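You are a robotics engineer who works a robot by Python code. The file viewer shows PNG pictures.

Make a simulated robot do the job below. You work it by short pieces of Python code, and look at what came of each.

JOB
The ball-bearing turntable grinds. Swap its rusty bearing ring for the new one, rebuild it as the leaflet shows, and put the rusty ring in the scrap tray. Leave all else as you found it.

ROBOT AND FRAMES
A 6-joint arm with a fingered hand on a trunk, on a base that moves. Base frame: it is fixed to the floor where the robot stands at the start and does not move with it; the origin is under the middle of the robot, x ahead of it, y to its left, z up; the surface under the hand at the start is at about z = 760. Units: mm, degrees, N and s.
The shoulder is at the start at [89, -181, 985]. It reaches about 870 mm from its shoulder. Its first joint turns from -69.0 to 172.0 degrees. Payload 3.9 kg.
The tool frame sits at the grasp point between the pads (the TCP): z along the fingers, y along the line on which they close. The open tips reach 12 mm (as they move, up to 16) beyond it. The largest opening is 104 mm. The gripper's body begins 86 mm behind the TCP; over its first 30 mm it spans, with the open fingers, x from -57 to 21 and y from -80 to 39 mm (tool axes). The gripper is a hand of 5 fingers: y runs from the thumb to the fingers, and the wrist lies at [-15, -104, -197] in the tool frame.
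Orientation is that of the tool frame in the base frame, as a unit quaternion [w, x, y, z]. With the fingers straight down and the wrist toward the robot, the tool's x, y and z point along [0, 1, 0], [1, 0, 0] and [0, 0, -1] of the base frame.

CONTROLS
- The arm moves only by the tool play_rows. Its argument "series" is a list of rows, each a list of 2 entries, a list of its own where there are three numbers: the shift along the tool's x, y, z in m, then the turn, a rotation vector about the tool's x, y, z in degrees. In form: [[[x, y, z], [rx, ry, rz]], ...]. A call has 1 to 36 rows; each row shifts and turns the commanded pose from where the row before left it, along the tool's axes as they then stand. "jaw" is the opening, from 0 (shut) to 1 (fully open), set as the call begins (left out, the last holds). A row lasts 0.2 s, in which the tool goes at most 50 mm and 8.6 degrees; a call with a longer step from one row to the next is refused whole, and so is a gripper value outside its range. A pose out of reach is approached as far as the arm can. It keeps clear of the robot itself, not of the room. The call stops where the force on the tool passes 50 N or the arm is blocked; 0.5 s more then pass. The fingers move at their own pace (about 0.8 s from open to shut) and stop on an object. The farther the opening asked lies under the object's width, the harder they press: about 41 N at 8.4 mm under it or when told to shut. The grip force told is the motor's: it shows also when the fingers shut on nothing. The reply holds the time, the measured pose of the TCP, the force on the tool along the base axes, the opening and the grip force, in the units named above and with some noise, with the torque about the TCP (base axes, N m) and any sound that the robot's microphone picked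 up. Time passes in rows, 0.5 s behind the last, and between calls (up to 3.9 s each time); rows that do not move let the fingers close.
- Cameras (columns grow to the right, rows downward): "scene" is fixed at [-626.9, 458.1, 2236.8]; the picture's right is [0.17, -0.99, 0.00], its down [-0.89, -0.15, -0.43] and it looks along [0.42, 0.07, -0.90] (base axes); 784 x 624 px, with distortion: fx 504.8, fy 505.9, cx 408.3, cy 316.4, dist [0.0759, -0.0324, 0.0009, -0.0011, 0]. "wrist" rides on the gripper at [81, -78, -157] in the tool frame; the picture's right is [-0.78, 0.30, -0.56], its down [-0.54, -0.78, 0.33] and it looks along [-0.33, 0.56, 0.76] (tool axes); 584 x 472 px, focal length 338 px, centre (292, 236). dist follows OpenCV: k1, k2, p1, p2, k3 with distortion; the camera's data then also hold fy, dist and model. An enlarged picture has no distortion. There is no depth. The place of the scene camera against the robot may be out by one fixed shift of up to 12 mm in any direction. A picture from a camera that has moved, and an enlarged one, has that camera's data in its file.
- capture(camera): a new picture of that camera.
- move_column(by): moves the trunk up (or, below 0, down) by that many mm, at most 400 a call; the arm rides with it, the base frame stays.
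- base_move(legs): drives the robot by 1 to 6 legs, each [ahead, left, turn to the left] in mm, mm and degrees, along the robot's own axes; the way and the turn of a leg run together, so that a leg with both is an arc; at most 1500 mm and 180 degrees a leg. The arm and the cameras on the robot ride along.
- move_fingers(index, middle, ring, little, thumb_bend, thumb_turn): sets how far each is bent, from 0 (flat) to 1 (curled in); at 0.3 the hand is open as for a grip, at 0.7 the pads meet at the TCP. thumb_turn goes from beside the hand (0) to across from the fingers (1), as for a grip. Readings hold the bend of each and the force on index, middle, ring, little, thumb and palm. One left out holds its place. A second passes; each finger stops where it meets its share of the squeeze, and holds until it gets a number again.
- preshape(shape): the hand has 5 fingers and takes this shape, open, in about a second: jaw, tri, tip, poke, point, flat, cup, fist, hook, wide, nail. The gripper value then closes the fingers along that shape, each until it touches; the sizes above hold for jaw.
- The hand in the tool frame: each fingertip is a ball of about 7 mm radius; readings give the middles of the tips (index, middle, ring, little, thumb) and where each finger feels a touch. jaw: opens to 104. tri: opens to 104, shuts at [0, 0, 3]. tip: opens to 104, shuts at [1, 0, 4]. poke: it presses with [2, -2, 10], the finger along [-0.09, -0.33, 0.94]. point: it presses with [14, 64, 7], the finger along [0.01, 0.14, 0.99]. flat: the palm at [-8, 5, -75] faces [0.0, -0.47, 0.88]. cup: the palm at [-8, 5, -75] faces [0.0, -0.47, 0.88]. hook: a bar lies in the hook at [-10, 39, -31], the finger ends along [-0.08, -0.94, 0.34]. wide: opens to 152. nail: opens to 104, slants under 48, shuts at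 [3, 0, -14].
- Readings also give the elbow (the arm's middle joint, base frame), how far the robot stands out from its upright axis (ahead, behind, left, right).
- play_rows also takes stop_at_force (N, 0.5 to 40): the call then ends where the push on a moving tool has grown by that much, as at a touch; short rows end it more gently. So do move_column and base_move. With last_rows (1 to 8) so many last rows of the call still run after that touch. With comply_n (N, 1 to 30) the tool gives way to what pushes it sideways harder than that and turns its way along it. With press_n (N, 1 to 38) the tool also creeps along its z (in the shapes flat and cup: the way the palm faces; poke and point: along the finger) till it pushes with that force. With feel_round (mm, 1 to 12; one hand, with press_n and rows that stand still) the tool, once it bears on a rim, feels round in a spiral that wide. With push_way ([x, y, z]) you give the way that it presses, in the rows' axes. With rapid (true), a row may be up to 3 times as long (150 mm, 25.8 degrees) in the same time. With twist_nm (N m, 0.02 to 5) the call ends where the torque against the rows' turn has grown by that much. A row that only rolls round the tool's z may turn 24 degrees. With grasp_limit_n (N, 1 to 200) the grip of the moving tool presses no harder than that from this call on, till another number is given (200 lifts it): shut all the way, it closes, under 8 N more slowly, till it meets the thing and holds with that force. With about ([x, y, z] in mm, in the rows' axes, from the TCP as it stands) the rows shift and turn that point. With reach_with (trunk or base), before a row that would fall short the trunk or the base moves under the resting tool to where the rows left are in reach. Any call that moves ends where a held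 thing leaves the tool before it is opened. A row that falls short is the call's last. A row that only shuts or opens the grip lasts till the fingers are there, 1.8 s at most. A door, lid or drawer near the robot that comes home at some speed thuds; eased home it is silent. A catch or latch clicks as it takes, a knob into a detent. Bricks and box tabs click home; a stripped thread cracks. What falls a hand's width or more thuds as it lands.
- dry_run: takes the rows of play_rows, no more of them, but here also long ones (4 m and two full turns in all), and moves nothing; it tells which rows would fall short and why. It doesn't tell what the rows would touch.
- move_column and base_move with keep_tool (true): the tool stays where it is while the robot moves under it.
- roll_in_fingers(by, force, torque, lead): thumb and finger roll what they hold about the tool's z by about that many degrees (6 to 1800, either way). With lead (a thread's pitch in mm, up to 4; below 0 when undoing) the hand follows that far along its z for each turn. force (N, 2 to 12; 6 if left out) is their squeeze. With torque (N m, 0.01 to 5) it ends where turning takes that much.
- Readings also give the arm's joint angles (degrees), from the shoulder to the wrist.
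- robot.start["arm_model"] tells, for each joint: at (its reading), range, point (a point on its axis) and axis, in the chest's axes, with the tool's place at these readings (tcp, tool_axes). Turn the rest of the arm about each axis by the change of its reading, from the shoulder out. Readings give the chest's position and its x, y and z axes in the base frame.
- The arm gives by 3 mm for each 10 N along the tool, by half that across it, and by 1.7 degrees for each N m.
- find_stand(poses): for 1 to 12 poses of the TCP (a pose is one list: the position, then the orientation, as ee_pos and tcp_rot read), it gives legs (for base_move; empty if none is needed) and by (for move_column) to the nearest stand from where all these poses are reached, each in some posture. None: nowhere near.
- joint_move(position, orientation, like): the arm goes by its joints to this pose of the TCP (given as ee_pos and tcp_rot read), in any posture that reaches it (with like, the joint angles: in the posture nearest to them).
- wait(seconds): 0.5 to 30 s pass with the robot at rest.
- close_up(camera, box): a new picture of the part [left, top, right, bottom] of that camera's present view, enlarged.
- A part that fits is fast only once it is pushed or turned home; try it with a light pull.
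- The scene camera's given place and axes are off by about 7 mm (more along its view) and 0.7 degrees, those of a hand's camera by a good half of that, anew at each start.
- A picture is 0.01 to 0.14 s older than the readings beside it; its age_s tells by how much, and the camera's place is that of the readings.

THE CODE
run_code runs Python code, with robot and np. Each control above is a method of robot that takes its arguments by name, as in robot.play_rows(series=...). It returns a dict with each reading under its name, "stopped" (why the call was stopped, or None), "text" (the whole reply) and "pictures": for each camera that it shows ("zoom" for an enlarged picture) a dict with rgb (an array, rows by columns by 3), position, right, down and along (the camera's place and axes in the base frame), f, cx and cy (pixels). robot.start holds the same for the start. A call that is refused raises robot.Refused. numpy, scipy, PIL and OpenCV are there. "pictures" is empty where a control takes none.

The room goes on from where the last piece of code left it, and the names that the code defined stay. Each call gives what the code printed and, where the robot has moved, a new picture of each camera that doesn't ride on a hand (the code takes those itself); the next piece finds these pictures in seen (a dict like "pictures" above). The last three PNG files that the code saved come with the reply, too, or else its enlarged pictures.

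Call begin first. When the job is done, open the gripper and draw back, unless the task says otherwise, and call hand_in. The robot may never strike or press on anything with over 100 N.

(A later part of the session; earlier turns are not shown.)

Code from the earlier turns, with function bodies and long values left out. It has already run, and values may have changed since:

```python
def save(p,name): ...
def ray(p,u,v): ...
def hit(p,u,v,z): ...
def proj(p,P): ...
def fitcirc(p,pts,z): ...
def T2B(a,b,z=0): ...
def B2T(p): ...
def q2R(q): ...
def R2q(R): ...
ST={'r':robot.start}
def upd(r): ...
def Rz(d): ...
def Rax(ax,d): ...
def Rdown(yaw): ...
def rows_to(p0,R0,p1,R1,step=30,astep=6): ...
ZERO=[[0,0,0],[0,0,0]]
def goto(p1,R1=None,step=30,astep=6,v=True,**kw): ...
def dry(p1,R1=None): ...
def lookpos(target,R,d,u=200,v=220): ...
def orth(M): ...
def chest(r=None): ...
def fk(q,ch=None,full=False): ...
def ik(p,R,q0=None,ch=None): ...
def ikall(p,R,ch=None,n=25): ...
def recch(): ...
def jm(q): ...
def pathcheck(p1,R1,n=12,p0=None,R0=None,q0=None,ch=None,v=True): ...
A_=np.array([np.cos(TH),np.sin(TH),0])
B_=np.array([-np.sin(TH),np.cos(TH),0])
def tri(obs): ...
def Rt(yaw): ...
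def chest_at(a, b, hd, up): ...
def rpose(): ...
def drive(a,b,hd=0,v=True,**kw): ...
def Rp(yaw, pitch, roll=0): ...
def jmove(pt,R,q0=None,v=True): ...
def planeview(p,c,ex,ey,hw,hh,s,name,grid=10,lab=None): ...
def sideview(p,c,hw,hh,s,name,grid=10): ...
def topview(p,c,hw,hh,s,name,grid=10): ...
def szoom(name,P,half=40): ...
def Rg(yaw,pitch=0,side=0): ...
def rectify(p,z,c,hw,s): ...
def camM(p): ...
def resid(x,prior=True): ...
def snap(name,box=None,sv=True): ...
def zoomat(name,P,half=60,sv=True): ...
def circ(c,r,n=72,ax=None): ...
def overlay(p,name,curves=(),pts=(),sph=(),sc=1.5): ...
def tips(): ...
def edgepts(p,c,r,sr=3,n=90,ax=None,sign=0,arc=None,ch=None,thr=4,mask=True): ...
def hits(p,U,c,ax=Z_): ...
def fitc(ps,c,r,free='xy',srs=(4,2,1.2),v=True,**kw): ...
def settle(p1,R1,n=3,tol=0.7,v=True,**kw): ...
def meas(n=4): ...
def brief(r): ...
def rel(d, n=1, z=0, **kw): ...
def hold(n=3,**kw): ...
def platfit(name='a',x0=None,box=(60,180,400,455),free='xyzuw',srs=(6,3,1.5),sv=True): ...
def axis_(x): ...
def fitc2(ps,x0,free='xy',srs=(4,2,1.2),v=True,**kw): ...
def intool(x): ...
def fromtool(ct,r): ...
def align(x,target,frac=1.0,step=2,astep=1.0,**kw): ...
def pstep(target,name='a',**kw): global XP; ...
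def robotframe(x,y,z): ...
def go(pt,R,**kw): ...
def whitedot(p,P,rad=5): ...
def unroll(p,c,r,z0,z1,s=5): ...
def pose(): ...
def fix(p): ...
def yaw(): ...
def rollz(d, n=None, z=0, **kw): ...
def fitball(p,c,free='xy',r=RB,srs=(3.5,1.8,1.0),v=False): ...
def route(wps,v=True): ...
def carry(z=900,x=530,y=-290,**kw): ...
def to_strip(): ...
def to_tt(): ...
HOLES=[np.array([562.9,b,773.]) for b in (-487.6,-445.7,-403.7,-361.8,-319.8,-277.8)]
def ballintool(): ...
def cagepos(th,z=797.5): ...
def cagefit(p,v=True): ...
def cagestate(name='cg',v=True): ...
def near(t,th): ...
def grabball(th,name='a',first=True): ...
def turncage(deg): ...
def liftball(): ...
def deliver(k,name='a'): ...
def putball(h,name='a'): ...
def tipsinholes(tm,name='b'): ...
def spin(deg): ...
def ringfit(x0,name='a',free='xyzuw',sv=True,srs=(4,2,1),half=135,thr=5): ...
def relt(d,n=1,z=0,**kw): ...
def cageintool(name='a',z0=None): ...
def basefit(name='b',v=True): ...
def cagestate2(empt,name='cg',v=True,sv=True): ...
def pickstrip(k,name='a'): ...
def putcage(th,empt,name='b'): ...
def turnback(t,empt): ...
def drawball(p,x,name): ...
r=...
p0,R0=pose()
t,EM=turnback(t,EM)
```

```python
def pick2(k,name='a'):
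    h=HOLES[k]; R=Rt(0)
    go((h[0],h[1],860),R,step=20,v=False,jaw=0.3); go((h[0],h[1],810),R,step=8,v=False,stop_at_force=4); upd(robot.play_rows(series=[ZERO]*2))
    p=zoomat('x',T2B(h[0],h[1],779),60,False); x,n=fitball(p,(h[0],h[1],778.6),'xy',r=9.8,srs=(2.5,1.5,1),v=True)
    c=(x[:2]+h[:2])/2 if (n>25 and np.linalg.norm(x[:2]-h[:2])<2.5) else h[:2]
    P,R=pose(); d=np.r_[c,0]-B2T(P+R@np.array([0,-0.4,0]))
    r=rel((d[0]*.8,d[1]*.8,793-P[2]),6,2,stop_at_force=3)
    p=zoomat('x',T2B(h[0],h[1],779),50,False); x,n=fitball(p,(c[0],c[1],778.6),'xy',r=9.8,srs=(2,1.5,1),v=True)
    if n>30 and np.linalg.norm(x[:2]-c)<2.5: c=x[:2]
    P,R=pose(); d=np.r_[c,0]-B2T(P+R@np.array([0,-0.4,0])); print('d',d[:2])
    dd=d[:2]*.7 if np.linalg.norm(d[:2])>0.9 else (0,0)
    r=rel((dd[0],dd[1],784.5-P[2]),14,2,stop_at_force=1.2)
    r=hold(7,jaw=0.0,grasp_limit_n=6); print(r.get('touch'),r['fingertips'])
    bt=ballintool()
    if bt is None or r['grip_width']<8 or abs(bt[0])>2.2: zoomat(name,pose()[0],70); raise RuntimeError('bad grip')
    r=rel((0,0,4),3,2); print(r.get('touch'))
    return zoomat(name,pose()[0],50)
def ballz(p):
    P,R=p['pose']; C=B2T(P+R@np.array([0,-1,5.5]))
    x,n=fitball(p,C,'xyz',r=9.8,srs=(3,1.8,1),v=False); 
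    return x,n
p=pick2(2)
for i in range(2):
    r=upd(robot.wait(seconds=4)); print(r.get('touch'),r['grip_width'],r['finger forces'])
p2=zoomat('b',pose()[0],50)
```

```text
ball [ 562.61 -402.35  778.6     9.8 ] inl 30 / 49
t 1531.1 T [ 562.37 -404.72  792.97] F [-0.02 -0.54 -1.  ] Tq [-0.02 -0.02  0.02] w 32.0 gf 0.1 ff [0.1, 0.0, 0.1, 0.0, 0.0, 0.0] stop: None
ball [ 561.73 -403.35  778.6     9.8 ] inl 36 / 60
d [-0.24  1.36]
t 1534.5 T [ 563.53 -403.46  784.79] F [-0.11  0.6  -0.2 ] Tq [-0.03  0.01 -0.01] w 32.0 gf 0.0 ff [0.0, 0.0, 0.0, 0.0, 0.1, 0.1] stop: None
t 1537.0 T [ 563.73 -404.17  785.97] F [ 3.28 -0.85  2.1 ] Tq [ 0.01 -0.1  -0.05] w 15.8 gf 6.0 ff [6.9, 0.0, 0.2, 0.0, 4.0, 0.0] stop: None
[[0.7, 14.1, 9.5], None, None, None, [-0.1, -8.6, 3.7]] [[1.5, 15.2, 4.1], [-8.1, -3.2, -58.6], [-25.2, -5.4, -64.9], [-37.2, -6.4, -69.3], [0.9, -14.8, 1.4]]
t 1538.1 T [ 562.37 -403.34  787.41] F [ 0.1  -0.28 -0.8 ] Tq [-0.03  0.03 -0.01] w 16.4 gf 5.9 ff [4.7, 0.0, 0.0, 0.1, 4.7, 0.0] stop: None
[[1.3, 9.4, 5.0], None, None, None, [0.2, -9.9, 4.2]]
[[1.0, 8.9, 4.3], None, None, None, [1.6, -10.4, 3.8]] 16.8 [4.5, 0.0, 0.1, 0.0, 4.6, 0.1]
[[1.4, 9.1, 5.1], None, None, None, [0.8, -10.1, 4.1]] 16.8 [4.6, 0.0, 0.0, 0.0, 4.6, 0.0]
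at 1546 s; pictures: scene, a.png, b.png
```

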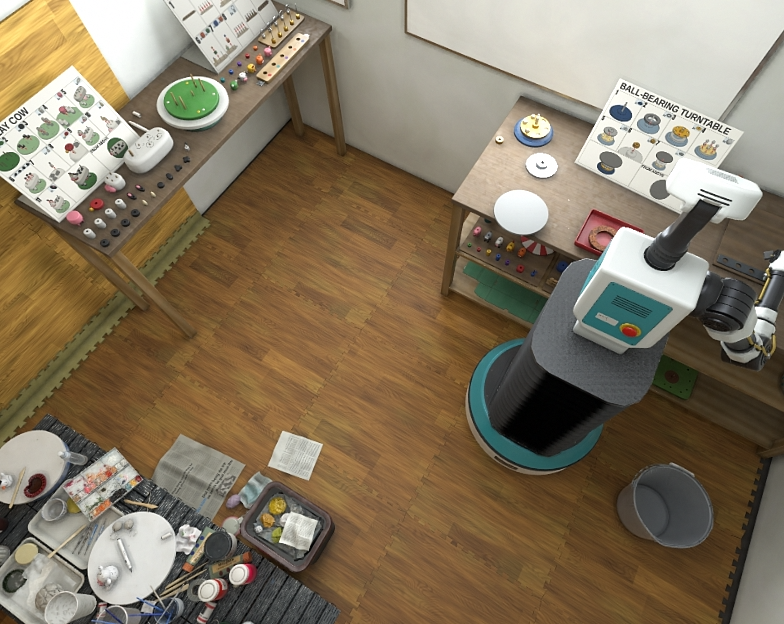

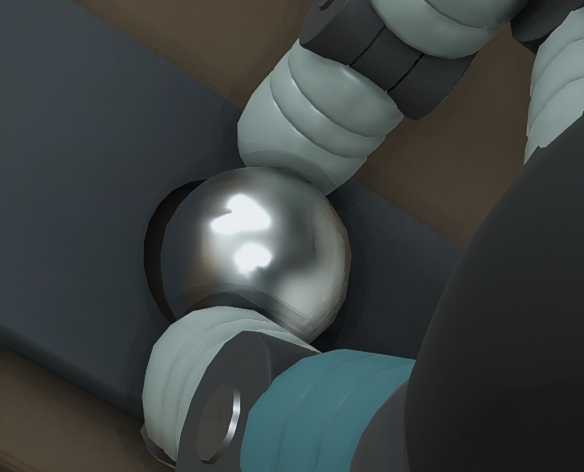

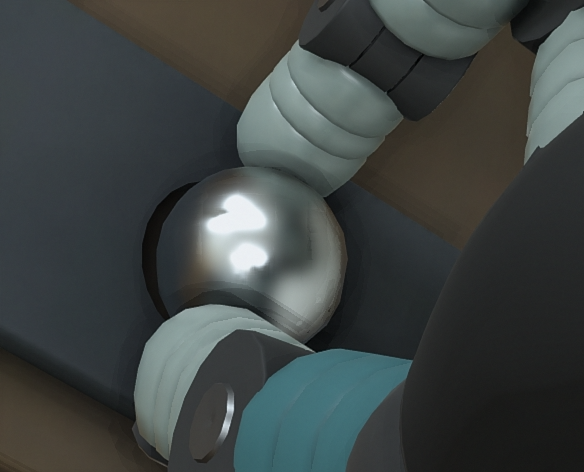

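```python
def setboard():
    r=rel((0,0,12),3,0); r=rel((60,0,0),6,0); 
    P,R=pose(); r=rel((0,0,786-P[2]),4,0,stop_at_force=1.5)
    if not r['stopped']: r=rel((0,0,-12),20,0,stop_at_force=1.0)
    print(r.get('touch'))
    return r
r=setboard()
p=zoomat('a',pose()[0],70)
```

```text
t 1547.0 T [ 562.87 -403.1   800.82] F [ 0.59  0.74 -0.8 ] Tq [0.   0.   0.01] w 16.8 gf 6.3 ff [4.6, 0.1, 0.0, 0.1, 4.6, 0.0] stop: None
t 1548.7 T [ 623.66 -403.24  800.12] F [-0.41 -0.04 -0.3 ] Tq [-0.02 -0.02  0.03] w 16.8 gf 5.8 ff [4.6, 0.0, 0.1, 0.1, 4.6, 0.0] stop: None
t 1549.9 T [ 623.41 -403.31  785.04] F [ 0.04 -0.41 -0.7 ] Tq [-0.02  0.03 -0.04] w 16.8 gf 6.0 ff [4.7, 0.1, 0.0, 0.0, 4.6, 0.0] stop: None
t 1551.3 T [ 622.98 -403.1   784.8 ] F [-0.53 -0.61  0.2 ] Tq [-0.04 -0.   -0.04] w 16.5 gf 6.3 ff [4.5, 0.1, 0.1, 0.1, 5.1, 0.1] stop: stopped in row 4: the force on the tool changed by as much as was asked; the commanded pose now lies on the row's line, as far along as the tool got
[[0.7, 8.2, 4.7], None, None, None, [1.1, -10.9, 3.9]]
at 1551 s; pictures: scene, a.png
```

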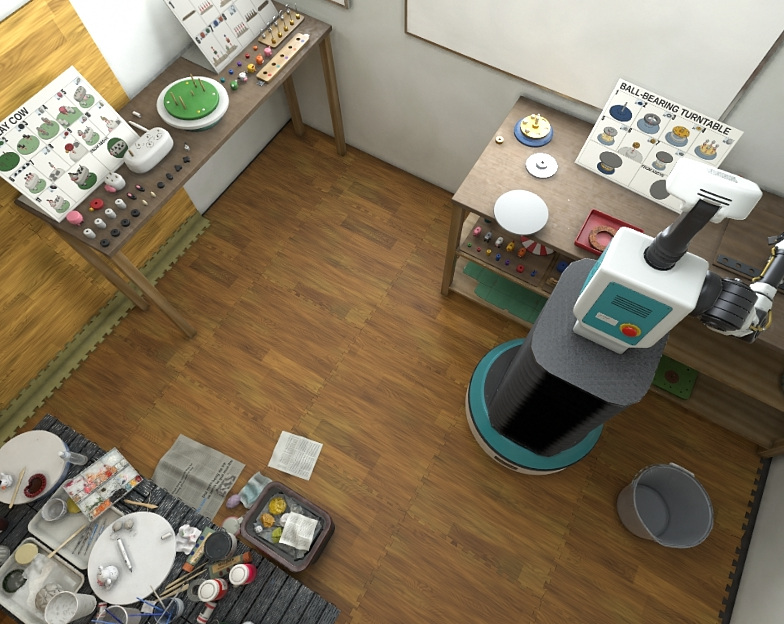

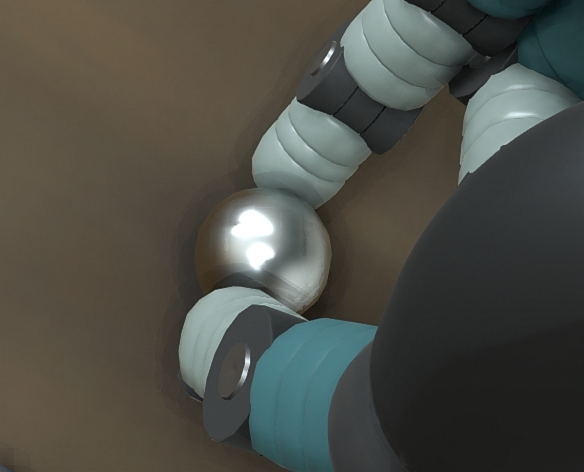

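```python
r=rel((0,0,-0.8),2,4); print(r['text'].split('\n')[3:6])
if r['ft_force'][2]>0.6:
    r=hold(5,jaw=0.3); ZB=pose()[0][2]
    P,R=pose(); C=B2T(P+R@np.array([1,-0.5,0])); C[2]=776.8
    p=zoomat('a',T2B(*C),50); x,n=fitball(p,C,'xy',r=9.8,srs=(3,1.8,1),v=True); drawball(p,x,'a')
    hold(5); p=zoomat('b',T2B(*C),50); x,n=fitball(p,x[:3],'xy',r=9.8,srs=(3,1.8,1),v=True); drawball(p,x,'b')
    P,R=pose(); print('ball in tool',R.T@(T2B(x[0],x[1],x[2]+2)-P))
```

```text
t 1552.5 T [ 622.9  -403.15  784.76] F [0.09 0.03 0.3 ] Tq [0.02 0.02 0.02] w 16.5 gf 6.2 ff [4.6, 0.0, 0.0, 0.1, 4.9, 0.0] stop: None
['ft_force: [0.1, 0.0, 0.3]', 'mean force: [-0.17, -0.01, 0.42]', 'ft_torque: [0.02, 0.01, 0.02]']
at 1553 s; pictures: scene
```

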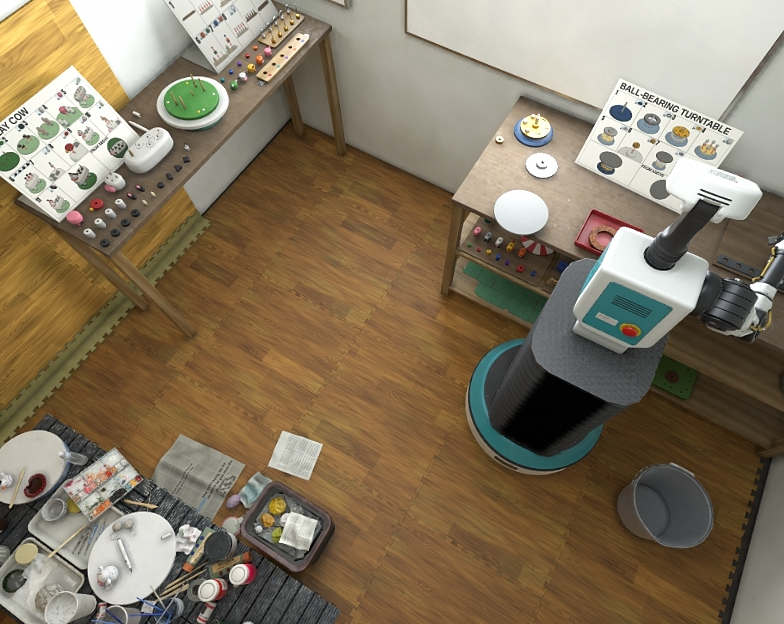

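```python
r=hold(5,jaw=0.3); ZB=pose()[0][2]
P,R=pose(); C=B2T(P+R@np.array([1,-0.5,0])); C[2]=776.8
p=zoomat('a',T2B(*C),50); x,n=fitball(p,C,'xy',r=9.8,srs=(3,1.8,1),v=True); drawball(p,x,'a')
hold(5); p=zoomat('b',T2B(*C),50); x,n=fitball(p,x[:3],'xy',r=9.8,srs=(3,1.8,1),v=True); drawball(p,x,'b')
P,R=pose(); print('ball in tool',R.T@(T2B(x[0],x[1],x[2]+2)-P))
```

```text
t 1554.3 T [ 623.   -403.12  784.56] F [-0.22  0.03 -0.4 ] Tq [0.02 0.02 0.02] w 30.6 gf 0.0 ff [0.1, 0.1, 0.0, 0.1, 0.1, 0.0] stop: None
ball [ 621.95 -403.6   776.8     9.8 ] inl 41 / 58
t 1555.4 T [ 623.04 -403.22  784.56] F [ 0.1  -0.28 -0.2 ] Tq [-0.02  0.02  0.  ] w 30.6 gf 0.0 ff [0.0, 0.1, 0.0, 0.1, 0.0, 0.0] stop: None
ball [ 621.95 -403.67  776.8     9.8 ] inl 43 / 58
ball in tool [-0.47 -1.12  5.76]
at 1555 s; pictures: scene, a.png, b.png
```

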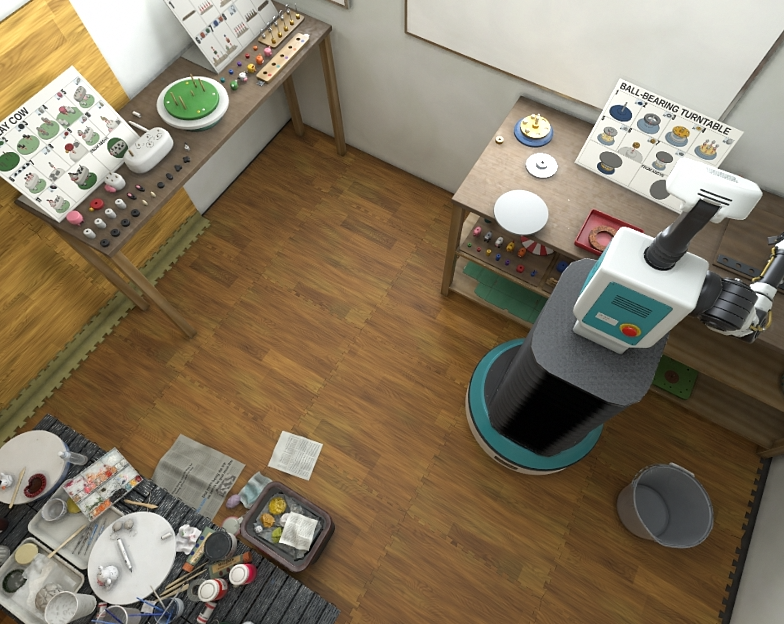

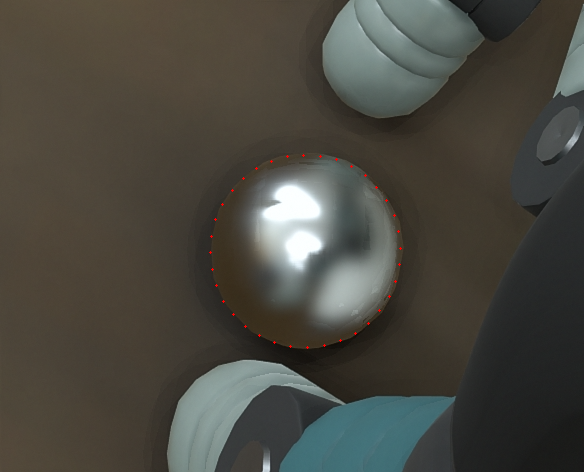

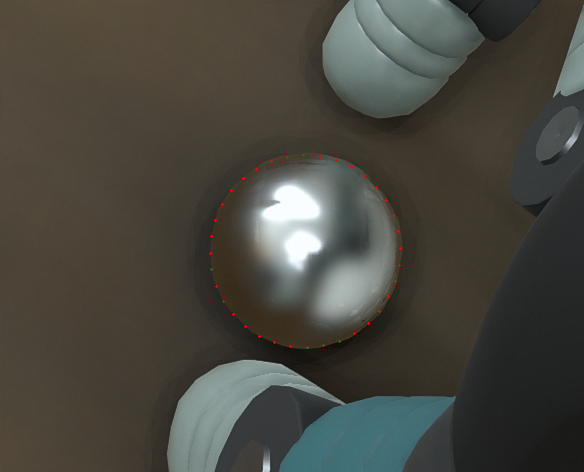

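```python
def deepgrip(x):
    for i in range(3):
        P,R=pose(); bt=R.T@(T2B(x[0],x[1],x[2]+2)-P); print('bt',bt)
        e=bt-np.array([-0.6,-0.3,2.1])
        if abs(e[0])<0.7 and abs(e[1])<1.5 and abs(e[2])<0.7: break
        d=B2T(R@e)*0.85
        rel(d,6,2,stop_at_force=1.5)
        p=zoomat('x',T2B(*x[:3]),50,False); x2,n=fitball(p,x[:3],'xy',r=9.8,srs=(2,1.5,1),v=True)
        if n>28: x=x2
    r=hold(7,jaw=0.0,grasp_limit_n=6); print(r.get('touch'),r['fingertips'])
    bt=ballintool()
    if bt is None or r['grip_width']<8 or abs(bt[0])>2.2: zoomat('a',pose()[0],70); raise RuntimeError('bad grip')
    r=rel((0,0,6),3,2); print(r.get('touch'))
    zoomat('a',pose()[0],50)
    r=upd(robot.wait(seconds=5)); print(r.get('touch'),r['grip_width'],r['finger forces'])
    zoomat('b',pose()[0],50)
deepgrip(x)
```

```text
bt [-0.47 -1.12  5.76]
t 1557.2 T [ 622.09 -402.56  781.65] F [-0.12 -0.26  0.2 ] Tq [-0.02 -0.01  0.02] w 30.6 gf 0.0 ff [0.1, 0.0, 0.0, 0.0, 0.0, 0.0] stop: None
ball [ 622.41 -403.89  776.8     9.8 ] inl 48 / 58
bt [-1.34  0.31  2.85]
t 1559.0 T [ 622.56 -403.11  781.6 ] F [ 0.28  0.42 -0.2 ] Tq [ 0.01 -0.01  0.03] w 30.6 gf 0.0 ff [0.2, 0.1, 0.0, 0.0, 0.0, 0.0] stop: None
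ball [ 621.81 -403.72  776.8     9.8 ] inl 48 / 58
bt [-0.62 -0.77  2.8 ]
t 1561.1 T [ 622.49 -403.26  781.71] F [-0.29  0.22  0.1 ] Tq [0.03 0.01 0.02] w 13.0 gf 5.7 ff [7.1, 0.0, 0.1, 0.1, 6.4, 0.0] stop: None
[[1.0, 8.4, 4.9], None, None, None, [0.0, -11.7, 3.3]] [[1.4, 12.1, 3.6], [-8.7, -3.5, -59.3], [-25.4, -5.4, -65.7], [-36.6, -5.8, -69.4], [0.9, -18.1, 2.6]]
t 1562.2 T [ 623.25 -403.36  786.31] F [-0.11  0.6  -0.9 ] Tq [ 0.02 -0.05  0.01] w 13.8 gf 5.5 ff [6.4, 0.0, 0.1, 0.0, 6.6, 0.0] stop: None
[[1.1, 8.1, 3.4], None, None, None, [0.5, -12.6, 2.7]]
[[0.9, 9.3, 4.8], None, None, None, [1.5, -10.5, 2.5]] 11.2 [6.6, 0.0, 0.1, 0.1, 6.6, 0.0]
at 1567 s; pictures: scene, a.png, b.png
```

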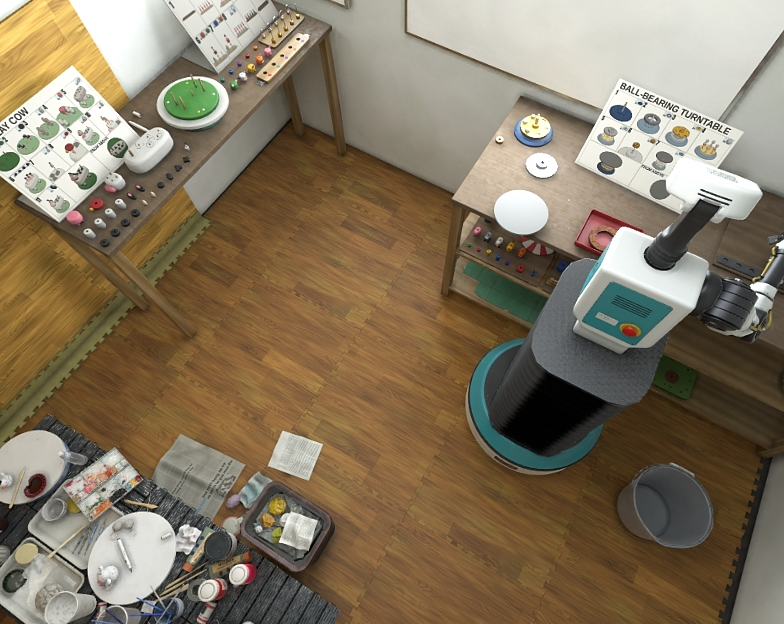

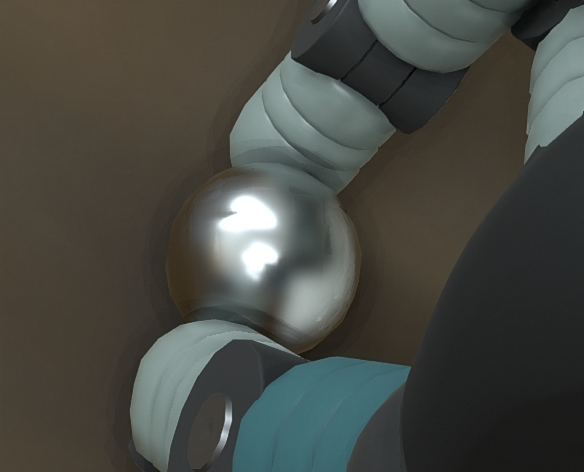

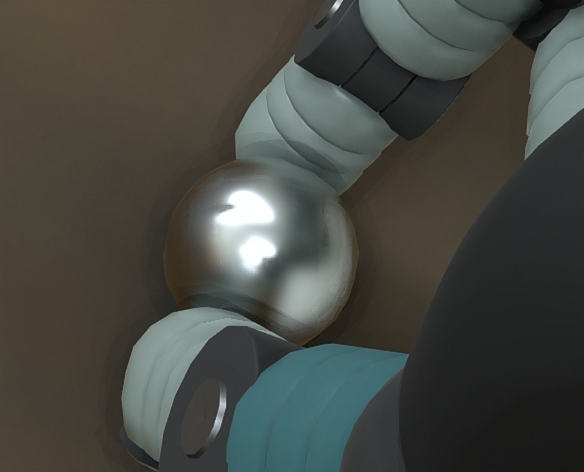

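```python
for i in range(5):
    r=upd(robot.wait(seconds=3)); ft=r['fingertips']; print(r['time'],r.get('touch')[0],r.get('touch')[4],ft[0],ft[4],r['grip_width'],r['finger forces'],r['bend'])
    if i==1: zoomat('a',pose()[0],50)
zoomat('b',pose()[0],50);
```

```text
1570.2 [-0.3, 9.3, 3.9] [0.2, -10.9, 2.9] [-0.5, 13.2, 5.2] [-0.1, -17.4, 2.5] 10.5 [5.9, 0.0, 0.0, 0.0, 6.1, 0.0] [0.63, 1.0, 1.0, 1.0, 0.63, 1.0]
1573.2 [-0.1, 7.2, 3.6] [-0.4, -11.9, 3.1] [1.5, 12.7, 4.8] [-0.1, -17.8, 3.1] 13.4 [6.4, 0.0, 0.1, 0.0, 6.3, 0.0] [0.65, 1.0, 1.0, 1.0, 0.63, 1.0]
1576.2 [0.3, 7.7, 4.0] [-0.1, -12.0, 2.5] [1.5, 12.7, 4.8] [-0.1, -17.8, 3.1] 13.4 [6.4, 0.0, 0.0, 0.1, 6.4, 0.0] [0.65, 1.0, 1.0, 1.0, 0.63, 1.0]
1579.2 [-1.0, 8.2, 4.1] [-0.3, -11.2, 2.7] [1.5, 12.7, 4.8] [-0.1, -17.8, 3.1] 13.4 [6.4, 0.1, 0.1, 0.0, 6.3, 0.0] [0.65, 1.0, 1.0, 1.0, 0.63, 1.0]
1582.2 [0.3, 9.2, 4.2] [1.3, -11.6, 2.8] [1.4, 13.7, 5.9] [1.1, -16.8, 3.2] 12.9 [6.4, 0.1, 0.1, 0.1, 6.4, 0.0] [0.63, 1.0, 1.0, 1.0, 0.63, 1.0]
at 1582 s; pictures: scene, a.png, b.png
```

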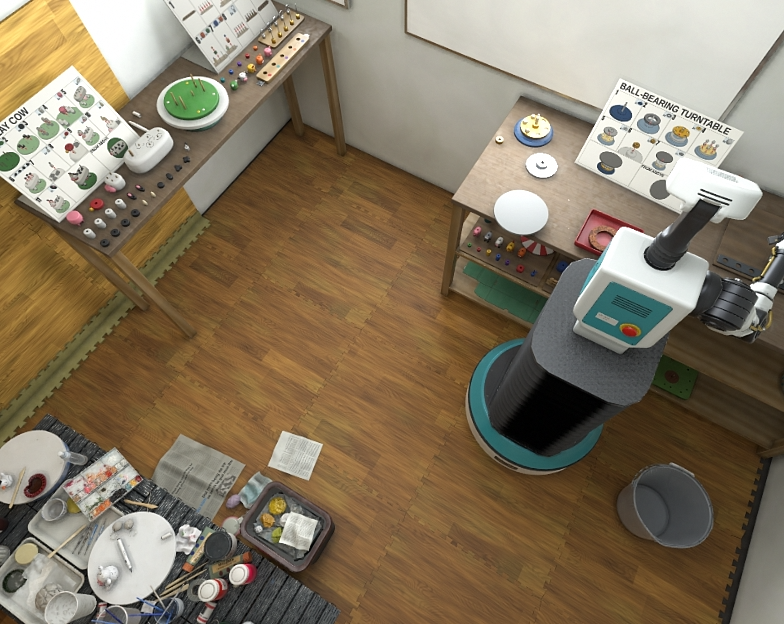

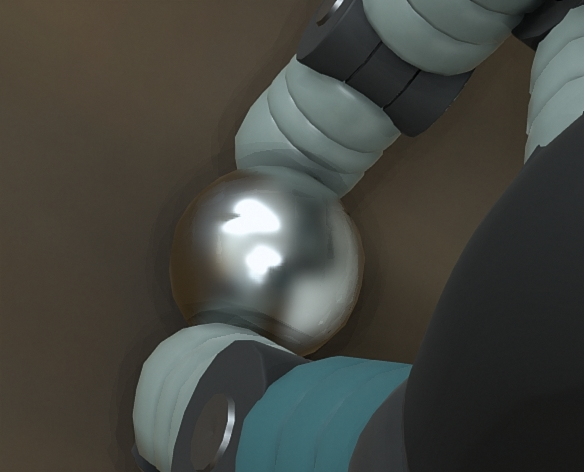

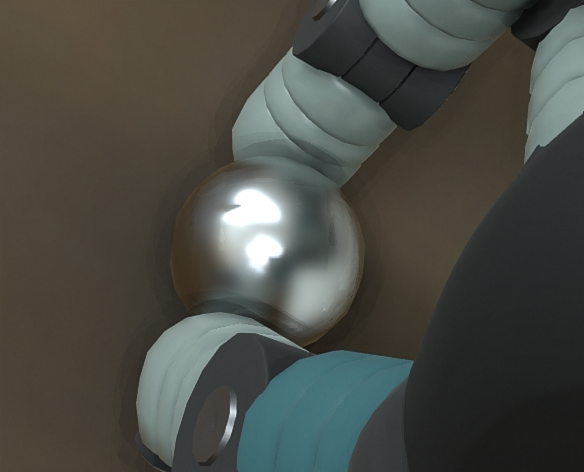

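```python
def carryball():
    p0,R0=pose(); go((p0@A_,p0@B_,880),R0,step=12,v=False); r=carry(); print(ballintool(),ST['r']['grip_width'])
    if ballintool() is None: raise RuntimeError('lost')
    to_tt(); print(ballintool())
    if ballintool() is None: raise RuntimeError('lost')
carryball()
t=putcage(t,[t+e for e in EM]); EM=EM[1:]; print(t,EM)
```

```text
[ 0.92 -1.48  5.5 ] 13.0
robot [ 37.04 628.12  30.3 ] stop None t 1592.6 w 11.6 [6.2, 0.1, 0.0, 0.1, 6.3, 0.0]
[ 0.22 -1.8   5.42]
cage [790.79 509.35 792.09] dtheta -0.0 score 33.8 7.1
d [ -2.11  -2.71 -30.93]
t 1602.7 T [757.08 483.03 811.48] F [ 0.73 -0.27 -1.  ] Tq [ 0.01 -0.03 -0.01] w 10.4 gf 5.9 ff [6.4, 0.0, 0.0, 0.1, 6.4, 0.1] stop: None
cage [789.99 510.35 790.83] dtheta 0.1 score 30.5 9.2
d [ -1.01  -1.06 -15.4 ]
t 1603.6 T [754.77 480.33 810.95] F [ 0.67 -0.4  -0.6 ] Tq [-0.03  0.01  0.03] w 10.4 gf 6.1 ff [6.4, 0.0, 0.0, 0.0, 6.3, 0.1] stop: None
t 1606.4 T [756.6  480.56 805.06] F [ 0.62  0.65 -0.1 ] Tq [0.01 0.01 0.  ] w 12.2 gf 5.8 ff [7.0, 0.1, 0.0, 0.0, 6.5, 0.0] stop: stopped in row 12: the force on the tool changed by as much as was asked; the commanded pose now lies on the row's line, as far along as the tool got
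final d [-0.53  1.41 -8.98]
t 1608.2 T [756.57 480.47 805.06] F [ 0.61 -0.21  0.2 ] Tq [-0.02 -0.01 -0.01] w 32.5 gf 0.1 ff [0.0, 0.0, 0.0, 0.1, 0.0, 0.0] stop: None
t 1609.8 T [755.92 482.12 829.15] F [0.5  0.07 0.1 ] Tq [ 0.03 -0.02  0.  ] w 32.5 gf 0.1 ff [0.0, 0.1, 0.0, 0.0, 0.0, 0.0] stop: None
-142.40807165778432 [60, 120]
at 1611 s; pictures: scene, b.png
```

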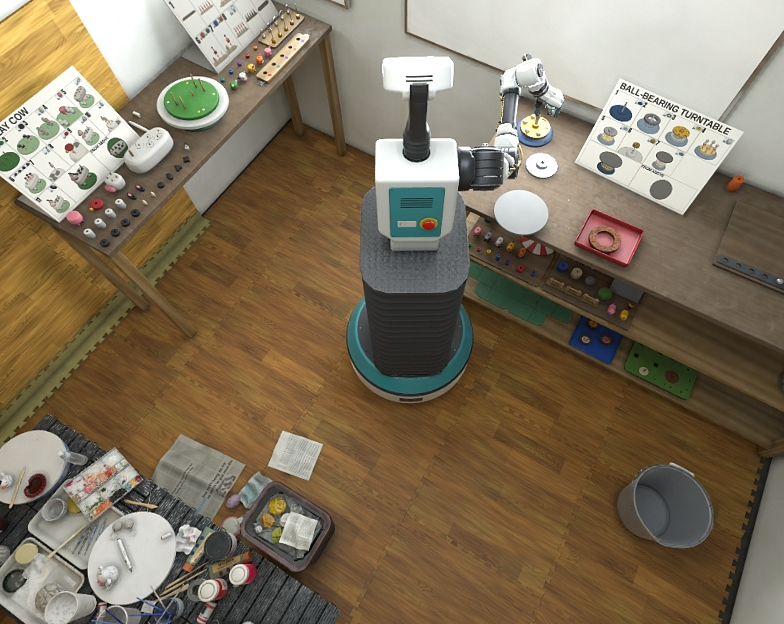

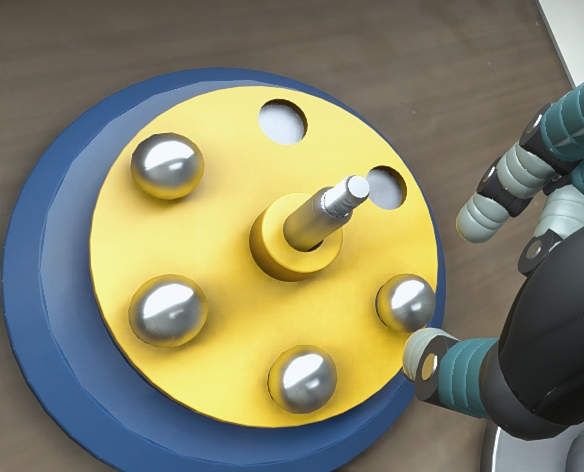

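```python
t,EM=turnback(t,EM); print(t,EM); carry(); to_strip()
```

```text
cage [789.82 510.24 790.14] dtheta -0.3 score 39.8 8.0
t 1620.5 T [813.71 481.46 805.78] F [0.09 0.03 0.5 ] Tq [ 0.03 -0.02 -0.01] w 26.9 gf 0.2 ff [0.0, 0.0, 0.0, 0.0, 0.0, 0.0] stop: None
t 1624.1 T [814.   482.44 800.91] F [-0.52  0.56  0.6 ] Tq [-0.   -0.02 -0.01] w 28.1 gf 0.1 ff [0.2, 0.1, 0.0, 0.0, 0.9, 0.1] stop: stopped in row 15: the force on the tool changed by as much as was asked; the commanded pose now lies on the row's line, as far along as the tool got
t 1630.3 T [774.41 477.32 802.04] F [ 0.28  0.1  -0.2 ] Tq [ 0.01 -0.01  0.05] w 28.5 gf 0.1 ff [0.0, 0.0, 0.1, 0.0, 0.0, 0.1] stop: None
t 1631.8 T [774.24 477.07 826.51] F [-0.66 -0.23  0.2 ] Tq [-0.01  0.01  0.02] w 28.5 gf 0.1 ff [0.0, 0.0, 0.1, 0.0, 0.0, 0.1] stop: None
cage [790.08 511.02 790.66] dtheta 0.9 score 37.7 8.5
-141.9044842048599 [0, 60]
robot [27.6  25.64 -0.4 ] stop None t 1642.9 w 30.3 [0.0, 0.0, 0.0, 0.1, 0.1, 0.1]
at 1643 s; pictures: scene, c.png
```

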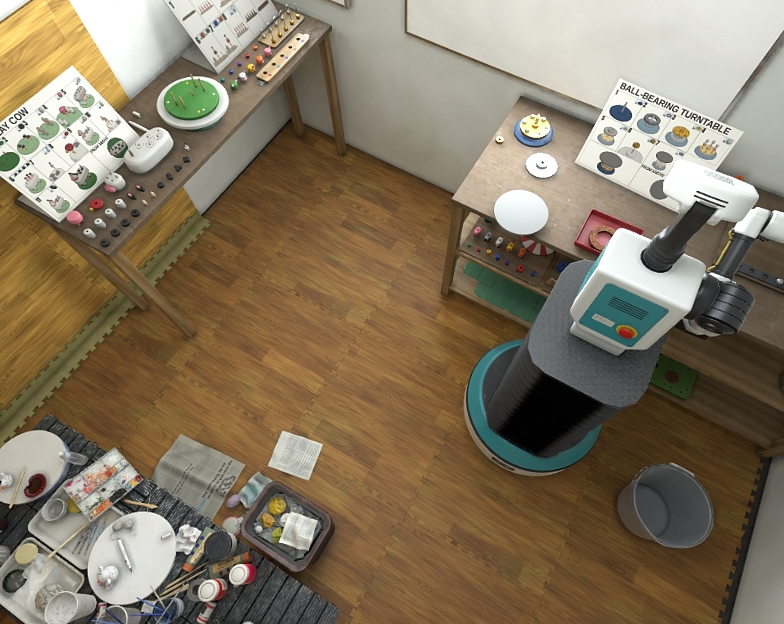

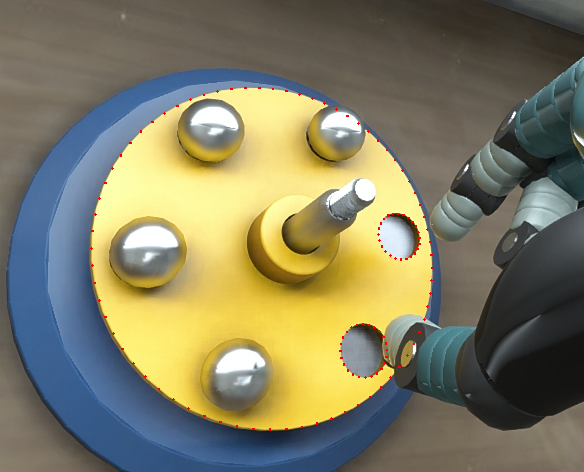

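```python
def fetch(k):
    pick2(k,'c')
    r=setboard()
    r=hold(4); print(r['mean force'])
    if r['mean force'][2]<-0.1 and pose()[0][2]>786:
        r=rel((0,0,-4),8,0,stop_at_force=1.0); r=hold(4); print(r['mean force'])
    if not (782.5<pose()[0][2]<787.5): raise RuntimeError('height')
    r=hold(5,jaw=0.3)
    P,R=pose(); C=B2T(P+R@np.array([0,-1,0])); C[2]=776.8
    p=zoomat('c',T2B(*C),50); x,n=fitball(p,C,'xy',r=9.8,srs=(3,1.8,1),v=True); drawball(p,x,'c')
    if n<28: raise RuntimeError('fit')
    deepgrip(x)
fetch(1)
```

```text
ball [ 562.84 -445.14  778.6     9.8 ] inl 27 / 55
t 1649.9 T [ 563.06 -444.15  793.31] F [-0.88 -0.21 -0.3 ] Tq [-0.02 -0.03  0.  ] w 30.3 gf 0.0 ff [0.0, 0.0, 0.1, 0.0, 0.0, 0.0] stop: None
ball [ 562.72 -445.04  778.6     9.8 ] inl 41 / 60
d [ 0.06 -0.89]
t 1653.3 T [ 562.8  -444.49  785.33] F [-0.35  0.09 -0.5 ] Tq [ 0.02 -0.    0.  ] w 30.3 gf 0.2 ff [0.0, 0.0, 0.0, 0.1, 0.1, 0.0] stop: None
t 1655.8 T [ 562.41 -444.48  785.89] F [ 2.68 -0.96  2.2 ] Tq [-0.05 -0.08 -0.02] w 14.7 gf 5.7 ff [7.3, 0.0, 0.0, 0.0, 4.7, 0.0] stop: None
[[1.4, 15.8, 9.3], None, None, None, [-0.5, -8.9, 3.6]] [[1.5, 15.0, 5.7], [-8.0, -2.5, -59.3], [-25.8, -5.4, -65.1], [-36.9, -5.9, -70.4], [-0.7, -13.8, 3.0]]
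t 1657.0 T [ 562.97 -444.68  788.5 ] F [ 0.59  0.42 -1.2 ] Tq [ 0.04 -0.01  0.01] w 14.3 gf 6.1 ff [5.3, 0.0, 0.0, 0.0, 5.4, 0.0] stop: None
[[-0.4, 9.6, 5.2], None, None, None, [-0.6, -9.7, 4.5]]
t 1657.9 T [ 562.35 -443.97  800.95] F [ 0.09  0.35 -0.5 ] Tq [ 0.   -0.01  0.01] w 14.0 gf 5.6 ff [5.5, 0.1, 0.0, 0.1, 5.4, 0.1] stop: None
t 1659.6 T [ 623.54 -445.14  799.68] F [-0.85  0.01 -0.2 ] Tq [ 0.02  0.04 -0.02] w 14.0 gf 5.7 ff [5.4, 0.0, 0.1, 0.0, 5.4, 0.0] stop: None
t 1660.8 T [ 623.37 -443.85  787.61] F [ 0.54 -0.34 -0.7 ] Tq [ 0.05  0.01 -0.01] w 16.3 gf 6.1 ff [5.3, 0.0, 0.1, 0.0, 5.2, 0.0] stop: None
t 1662.5 T [ 623.56 -445.06  785.41] F [-0.7   0.18  0.9 ] Tq [0.03 0.01 0.  ] w 16.2 gf 6.4 ff [5.5, 0.1, 0.1, 0.0, 5.8, 0.0] stop: stopped in row 6: the force on the tool changed by as much as was asked; the commanded pose now lies on the row's line, as far along as the tool got
[[1.1, 9.6, 5.8], None, None, None, [0.7, -9.8, 4.7]]
t 1663.4 T [ 623.56 -444.85  785.42] F [0.82 0.08 1.1 ] Tq [-0.02  0.02 -0.01] w 16.2 gf 6.0 ff [5.6, 0.0, 0.1, 0.1, 5.8, 0.0] stop: None
[-0.36, 0.2, 1.04]
t 1665.2 T [ 623.65 -444.93  785.12] F [ 0.3  -0.53  0.7 ] Tq [0.02 0.01 0.04] w 31.6 gf 0.2 ff [0.0, 0.1, 0.0, 0.0, 0.0, 0.1] stop: None
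ball [ 623.54 -446.82  776.8     9.8 ] inl 52 / 58
bt [-1.87 -0.12  6.33]
t 1667.3 T [ 622.87 -446.55  781.65] F [ 0.1  -0.28  0.1 ] Tq [-0.    0.01  0.01] w 33.7 gf 0.0 ff [0.1, 0.0, 0.1, 0.1, 0.0, 0.0] stop: None
ball [ 623.41 -447.18  776.8     9.8 ] inl 51 / 59
bt [-0.61  0.53  2.85]
t 1669.0 T [ 622.9  -445.47  780.31] F [0.41 0.04 0.5 ] Tq [0.02 0.02 0.  ] w 33.8 gf 0.1 ff [0.0, 0.1, 0.1, 0.0, 0.0, 0.0] stop: None
ball [ 622.25 -446.22  776.8     9.8 ] inl 54 / 60
bt [-0.75 -0.65  1.51]
t 1671.4 T [ 622.8  -445.37  780.34] F [-0.12 -0.26  0.  ] Tq [ 0.02  0.02 -0.01] w 17.9 gf 5.8 ff [5.2, 0.0, 0.0, 0.0, 5.3, 0.0] stop: None
[[0.4, 9.8, 2.7], None, None, None, [-0.1, -11.0, 3.0]] [[1.2, 14.2, 4.0], [-9.5, -3.0, -58.6], [-25.2, -6.1, -65.2], [-36.9, -6.0, -70.4], [-0.2, -17.0, 3.0]]
t 1672.6 T [ 623.36 -445.43  785.98] F [ 0.58  1.06 -0.5 ] Tq [-0.03 -0.    0.01] w 17.8 gf 5.6 ff [5.0, 0.0, 0.0, 0.0, 4.9, 0.1] stop: None
[[0.1, 8.7, 3.5], None, None, None, [0.0, -10.9, 2.9]]
[[-0.2, 10.3, 3.7], None, None, None, [-0.6, -10.1, 3.5]] 14.5 [5.0, 0.1, 0.1, 0.0, 5.0, 0.0]
at 1678 s; pictures: scene, c.png, a.png, b.png
```

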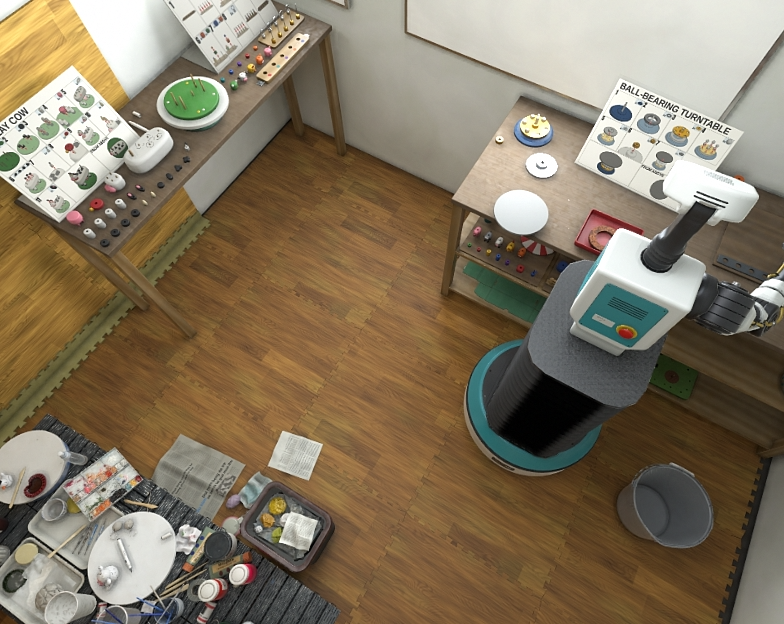

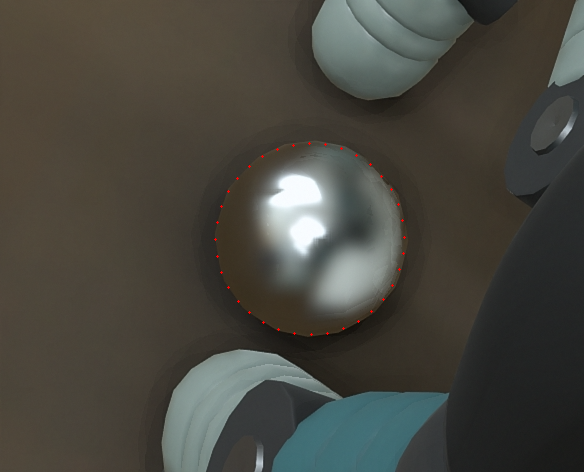

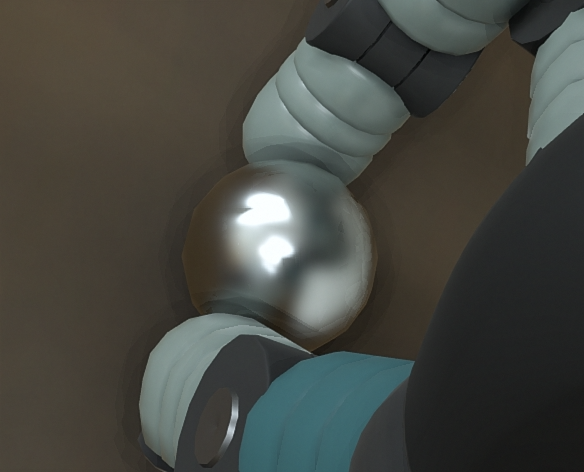

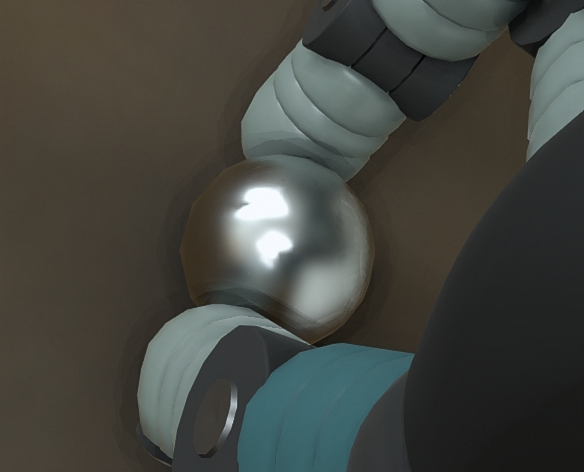

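```python
carryball()
t=putcage(t,[t+e for e in EM]); EM=EM[1:]; print(t,EM)
```

```text
[ 0.35 -0.25  5.25] 14.4
robot [ 38.3  631.44  30.4 ] stop None t 1688.4 w 16.2 [4.7, 0.1, 0.1, 0.0, 4.7, 0.1]
[ 0.17 -1.35  4.72]
cage [790.25 510.5  791.02] dtheta 0.6 score 33.5 7.3
d [  0.02  -1.67 -31.88]
t 1698.4 T [757.6  482.55 811.77] F [-0.19 -0.07  0.  ] Tq [ 0.01 -0.02 -0.02] w 16.2 gf 5.8 ff [4.8, 0.0, 0.0, 0.0, 4.7, 0.1] stop: None
cage [789.84 510.73 790.97] dtheta 0.3 score 28.0 10.3
d [ -0.55   0.22 -15.87]
t 1702.0 T [757.97 483.48 804.1 ] F [0.19 0.07 0.6 ] Tq [-0.02 -0.02  0.03] w 16.2 gf 6.1 ff [5.6, 0.0, 0.1, 0.0, 4.7, 0.1] stop: stopped in row 15: the force on the tool changed by as much as was asked; the commanded pose now lies on the row's line, as far along as the tool got
final d [-0.92 -0.71 -8.2 ]
t 1703.8 T [757.98 483.38 804.  ] F [-1.37  0.57  0.3 ] Tq [-0.01 -0.01  0.01] w 34.0 gf 0.1 ff [0.2, 0.0, 0.0, 0.1, 0.0, 0.1] stop: None
t 1705.2 T [757.78 484.32 828.53] F [-1.73 -0.51 -0.2 ] Tq [ 0.01 -0.01  0.02] w 33.7 gf 0.1 ff [0.0, 0.0, 0.0, 0.0, 0.1, 0.1] stop: None
-141.63052805004037 [60]
at 1706 s; pictures: scene, b.png
```

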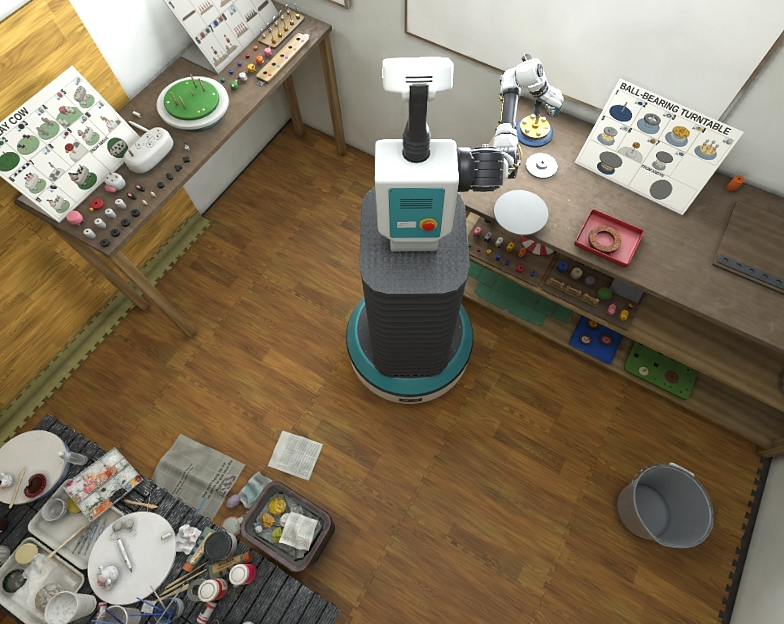

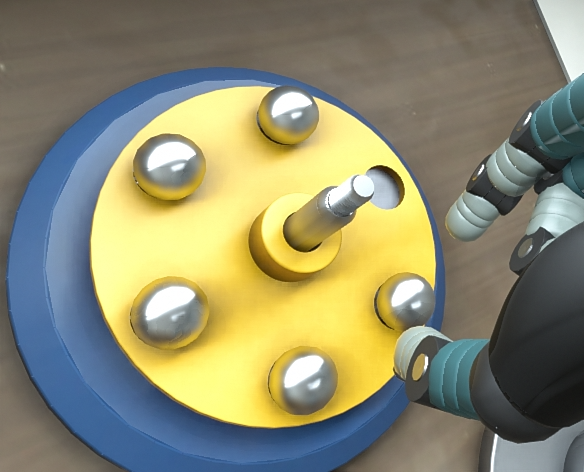

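```python
th=t+60; c=cagepos(th)
for z in (890,803): print(pathcheck(T2B(c[0],c[1],z),Rt(th+90),v=False))
carry(); to_strip(); fetch(0)
```

```text
(2.446988790486381e-12, 22.33025086113858, array([ 38.09,  35.03,   0.  ,  72.6 ,  23.08, -73.76,  11.07]))
(3.612879183089975e-12, 23.25987338312767, array([ 35.32,  31.22,   0.  ,  62.14,  21.03, -60.85,   8.75]))
robot [23.1  12.05 -0.3 ] stop None t 1717.7 w 33.7 [0.0, 0.1, 0.0, 0.0, 0.0, 0.1]
ball [ 562.03 -487.19  778.6     9.8 ] inl 35 / 58
t 1725.1 T [ 563.49 -488.42  795.04] F [-0.47 -0.17  0.5 ] Tq [-0.    0.01  0.  ] w 33.7 gf 0.0 ff [0.1, 0.0, 0.0, 0.2, 0.0, 0.0] stop: None
ball [ 562.29 -488.24  778.6     9.8 ] inl 31 / 60
d [-0.8   0.19]
t 1728.5 T [ 562.66 -487.18  782.07] F [ 0.28  0.1  -0.2 ] Tq [ 0.01 -0.02 -0.01] w 33.7 gf 0.1 ff [0.1, 0.1, 0.1, 0.1, 0.1, 0.1] stop: None
t 1730.5 T [ 563.37 -487.93  783.91] F [-0.15 -0.16  3.1 ] Tq [-0.02 -0.07 -0.04] w 23.5 gf 6.0 ff [4.5, 0.0, 0.0, 0.1, 3.7, 0.0] stop: None
[[-1.5, 16.4, 9.9], None, None, None, [-3.0, -17.1, 9.2]] [[0.5, 16.9, 3.3], [-8.1, -2.1, -59.1], [-25.8, -5.7, -65.0], [-36.9, -6.5, -70.4], [0.1, -17.6, 2.1]]
t 1732.0 T [ 563.41 -487.14  786.05] F [0.3  0.64 1.2 ] Tq [-0.    0.01  0.03] w 19.5 gf 6.0 ff [3.8, 0.0, 0.0, 0.0, 3.6, 0.0] stop: None
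[[0.9, 9.9, 5.1], None, None, None, [0.2, -10.7, 3.7]]
t 1732.9 T [ 563.78 -488.33  797.05] F [-0.78  1.   -0.9 ] Tq [0.03 0.01 0.02] w 19.9 gf 5.9 ff [4.3, 0.0, 0.0, 0.0, 4.2, 0.0] stop: None
t 1734.7 T [ 624.57 -489.16  796.95] F [ 0.35 -0.09  0.1 ] Tq [-0.03 -0.02 -0.02] w 19.9 gf 6.1 ff [4.3, 0.0, 0.0, 0.1, 4.2, 0.1] stop: None
t 1735.8 T [ 623.4  -487.86  787.56] F [-0.05 -0.44  0.4 ] Tq [0.02 0.03 0.  ] w 19.9 gf 5.8 ff [4.3, 0.1, 0.1, 0.0, 4.2, 0.0] stop: None
t 1737.8 T [ 623.77 -488.25  784.18] F [-0.27 -0.73  0.5 ] Tq [ 0.03 -0.02 -0.01] w 19.9 gf 6.1 ff [4.6, 0.0, 0.1, 0.0, 4.4, 0.0] stop: stopped in row 7: the force on the tool changed by as much as was asked; the commanded pose now lies on the row's line, as far along as the tool got
[[1.4, 10.1, 4.2], None, None, None, [0.1, -9.2, 3.0]]
t 1738.7 T [ 623.77 -488.24  784.12] F [ 0.03 -0.09  1.  ] Tq [-0.04  0.05 -0.03] w 19.9 gf 6.0 ff [4.8, 0.0, 0.0, 0.0, 4.9, 0.1] stop: None
[-0.17, -0.05, 0.82]
t 1740.5 T [ 623.78 -488.1   783.86] F [ 0.19 -0.25  0.2 ] Tq [ 0.04  0.   -0.01] w 31.7 gf 0.1 ff [0.0, 0.0, 0.0, 0.0, 0.0, 0.1] stop: None
ball [ 624.25 -488.49  776.8     9.8 ] inl 45 / 58
bt [-0.39  0.47  5.06]
t 1742.3 T [ 625.3  -489.24  781.24] F [-0.38 -0.13  0.2 ] Tq [0.01 0.03 0.03] w 31.7 gf 0.0 ff [0.0, 0.0, 0.1, 0.0, 0.1, 0.0] stop: None
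ball [ 624.58 -488.68  776.8     9.8 ] inl 50 / 59
bt [ 0.57 -0.72  2.44]
t 1744.1 T [ 623.53 -486.93  782.37] F [-0.06 -0.13 -0.3 ] Tq [ 0.02 -0.02 -0.03] w 31.7 gf 0.1 ff [0.0, 0.1, 0.0, 0.1, 0.0, 0.0] stop: None
ball [ 623.55 -487.81  776.8     9.8 ] inl 46 / 58
bt [-0.88  0.01  3.57]
t 1745.9 T [ 623.47 -486.81  780.72] F [ 0.29 -0.22  0.4 ] Tq [ 0.02  0.02 -0.01] w 31.7 gf 0.1 ff [0.0, 0.0, 0.0, 0.0, 0.4, 0.0] stop: None
ball [ 623.84 -487.44  776.8     9.8 ] inl 50 / 58
t 1748.3 T [ 623.88 -487.08  780.69] F [0.05 0.44 3.2 ] Tq [0.03 0.02 0.  ] w 15.3 gf 5.9 ff [7.0, 0.0, 0.1, 0.1, 7.7, 0.1] stop: None
[[-0.1, 11.3, 4.6], None, None, None, [0.9, -11.3, 5.4]] [[0.2, 14.7, 4.7], [-9.2, -2.9, -59.4], [-25.4, -5.3, -64.3], [-36.7, -6.4, -69.9], [0.1, -15.5, 2.9]]
t 1749.6 T [ 623.8  -487.79  786.58] F [ 0.23 -0.66 -0.8 ] Tq [0.03 0.   0.  ] w 15.1 gf 6.3 ff [5.8, 0.0, 0.0, 0.1, 5.8, 0.0] stop: None
[[0.5, 9.8, 3.0], None, None, None, [0.2, -8.6, 3.0]]
[[0.5, 10.4, 2.9], None, None, None, [1.1, -8.6, 3.5]] 15.4 [5.7, 0.1, 0.0, 0.1, 5.9, 0.0]
at 1755 s; pictures: scene, c.png, a.png, b.png
```

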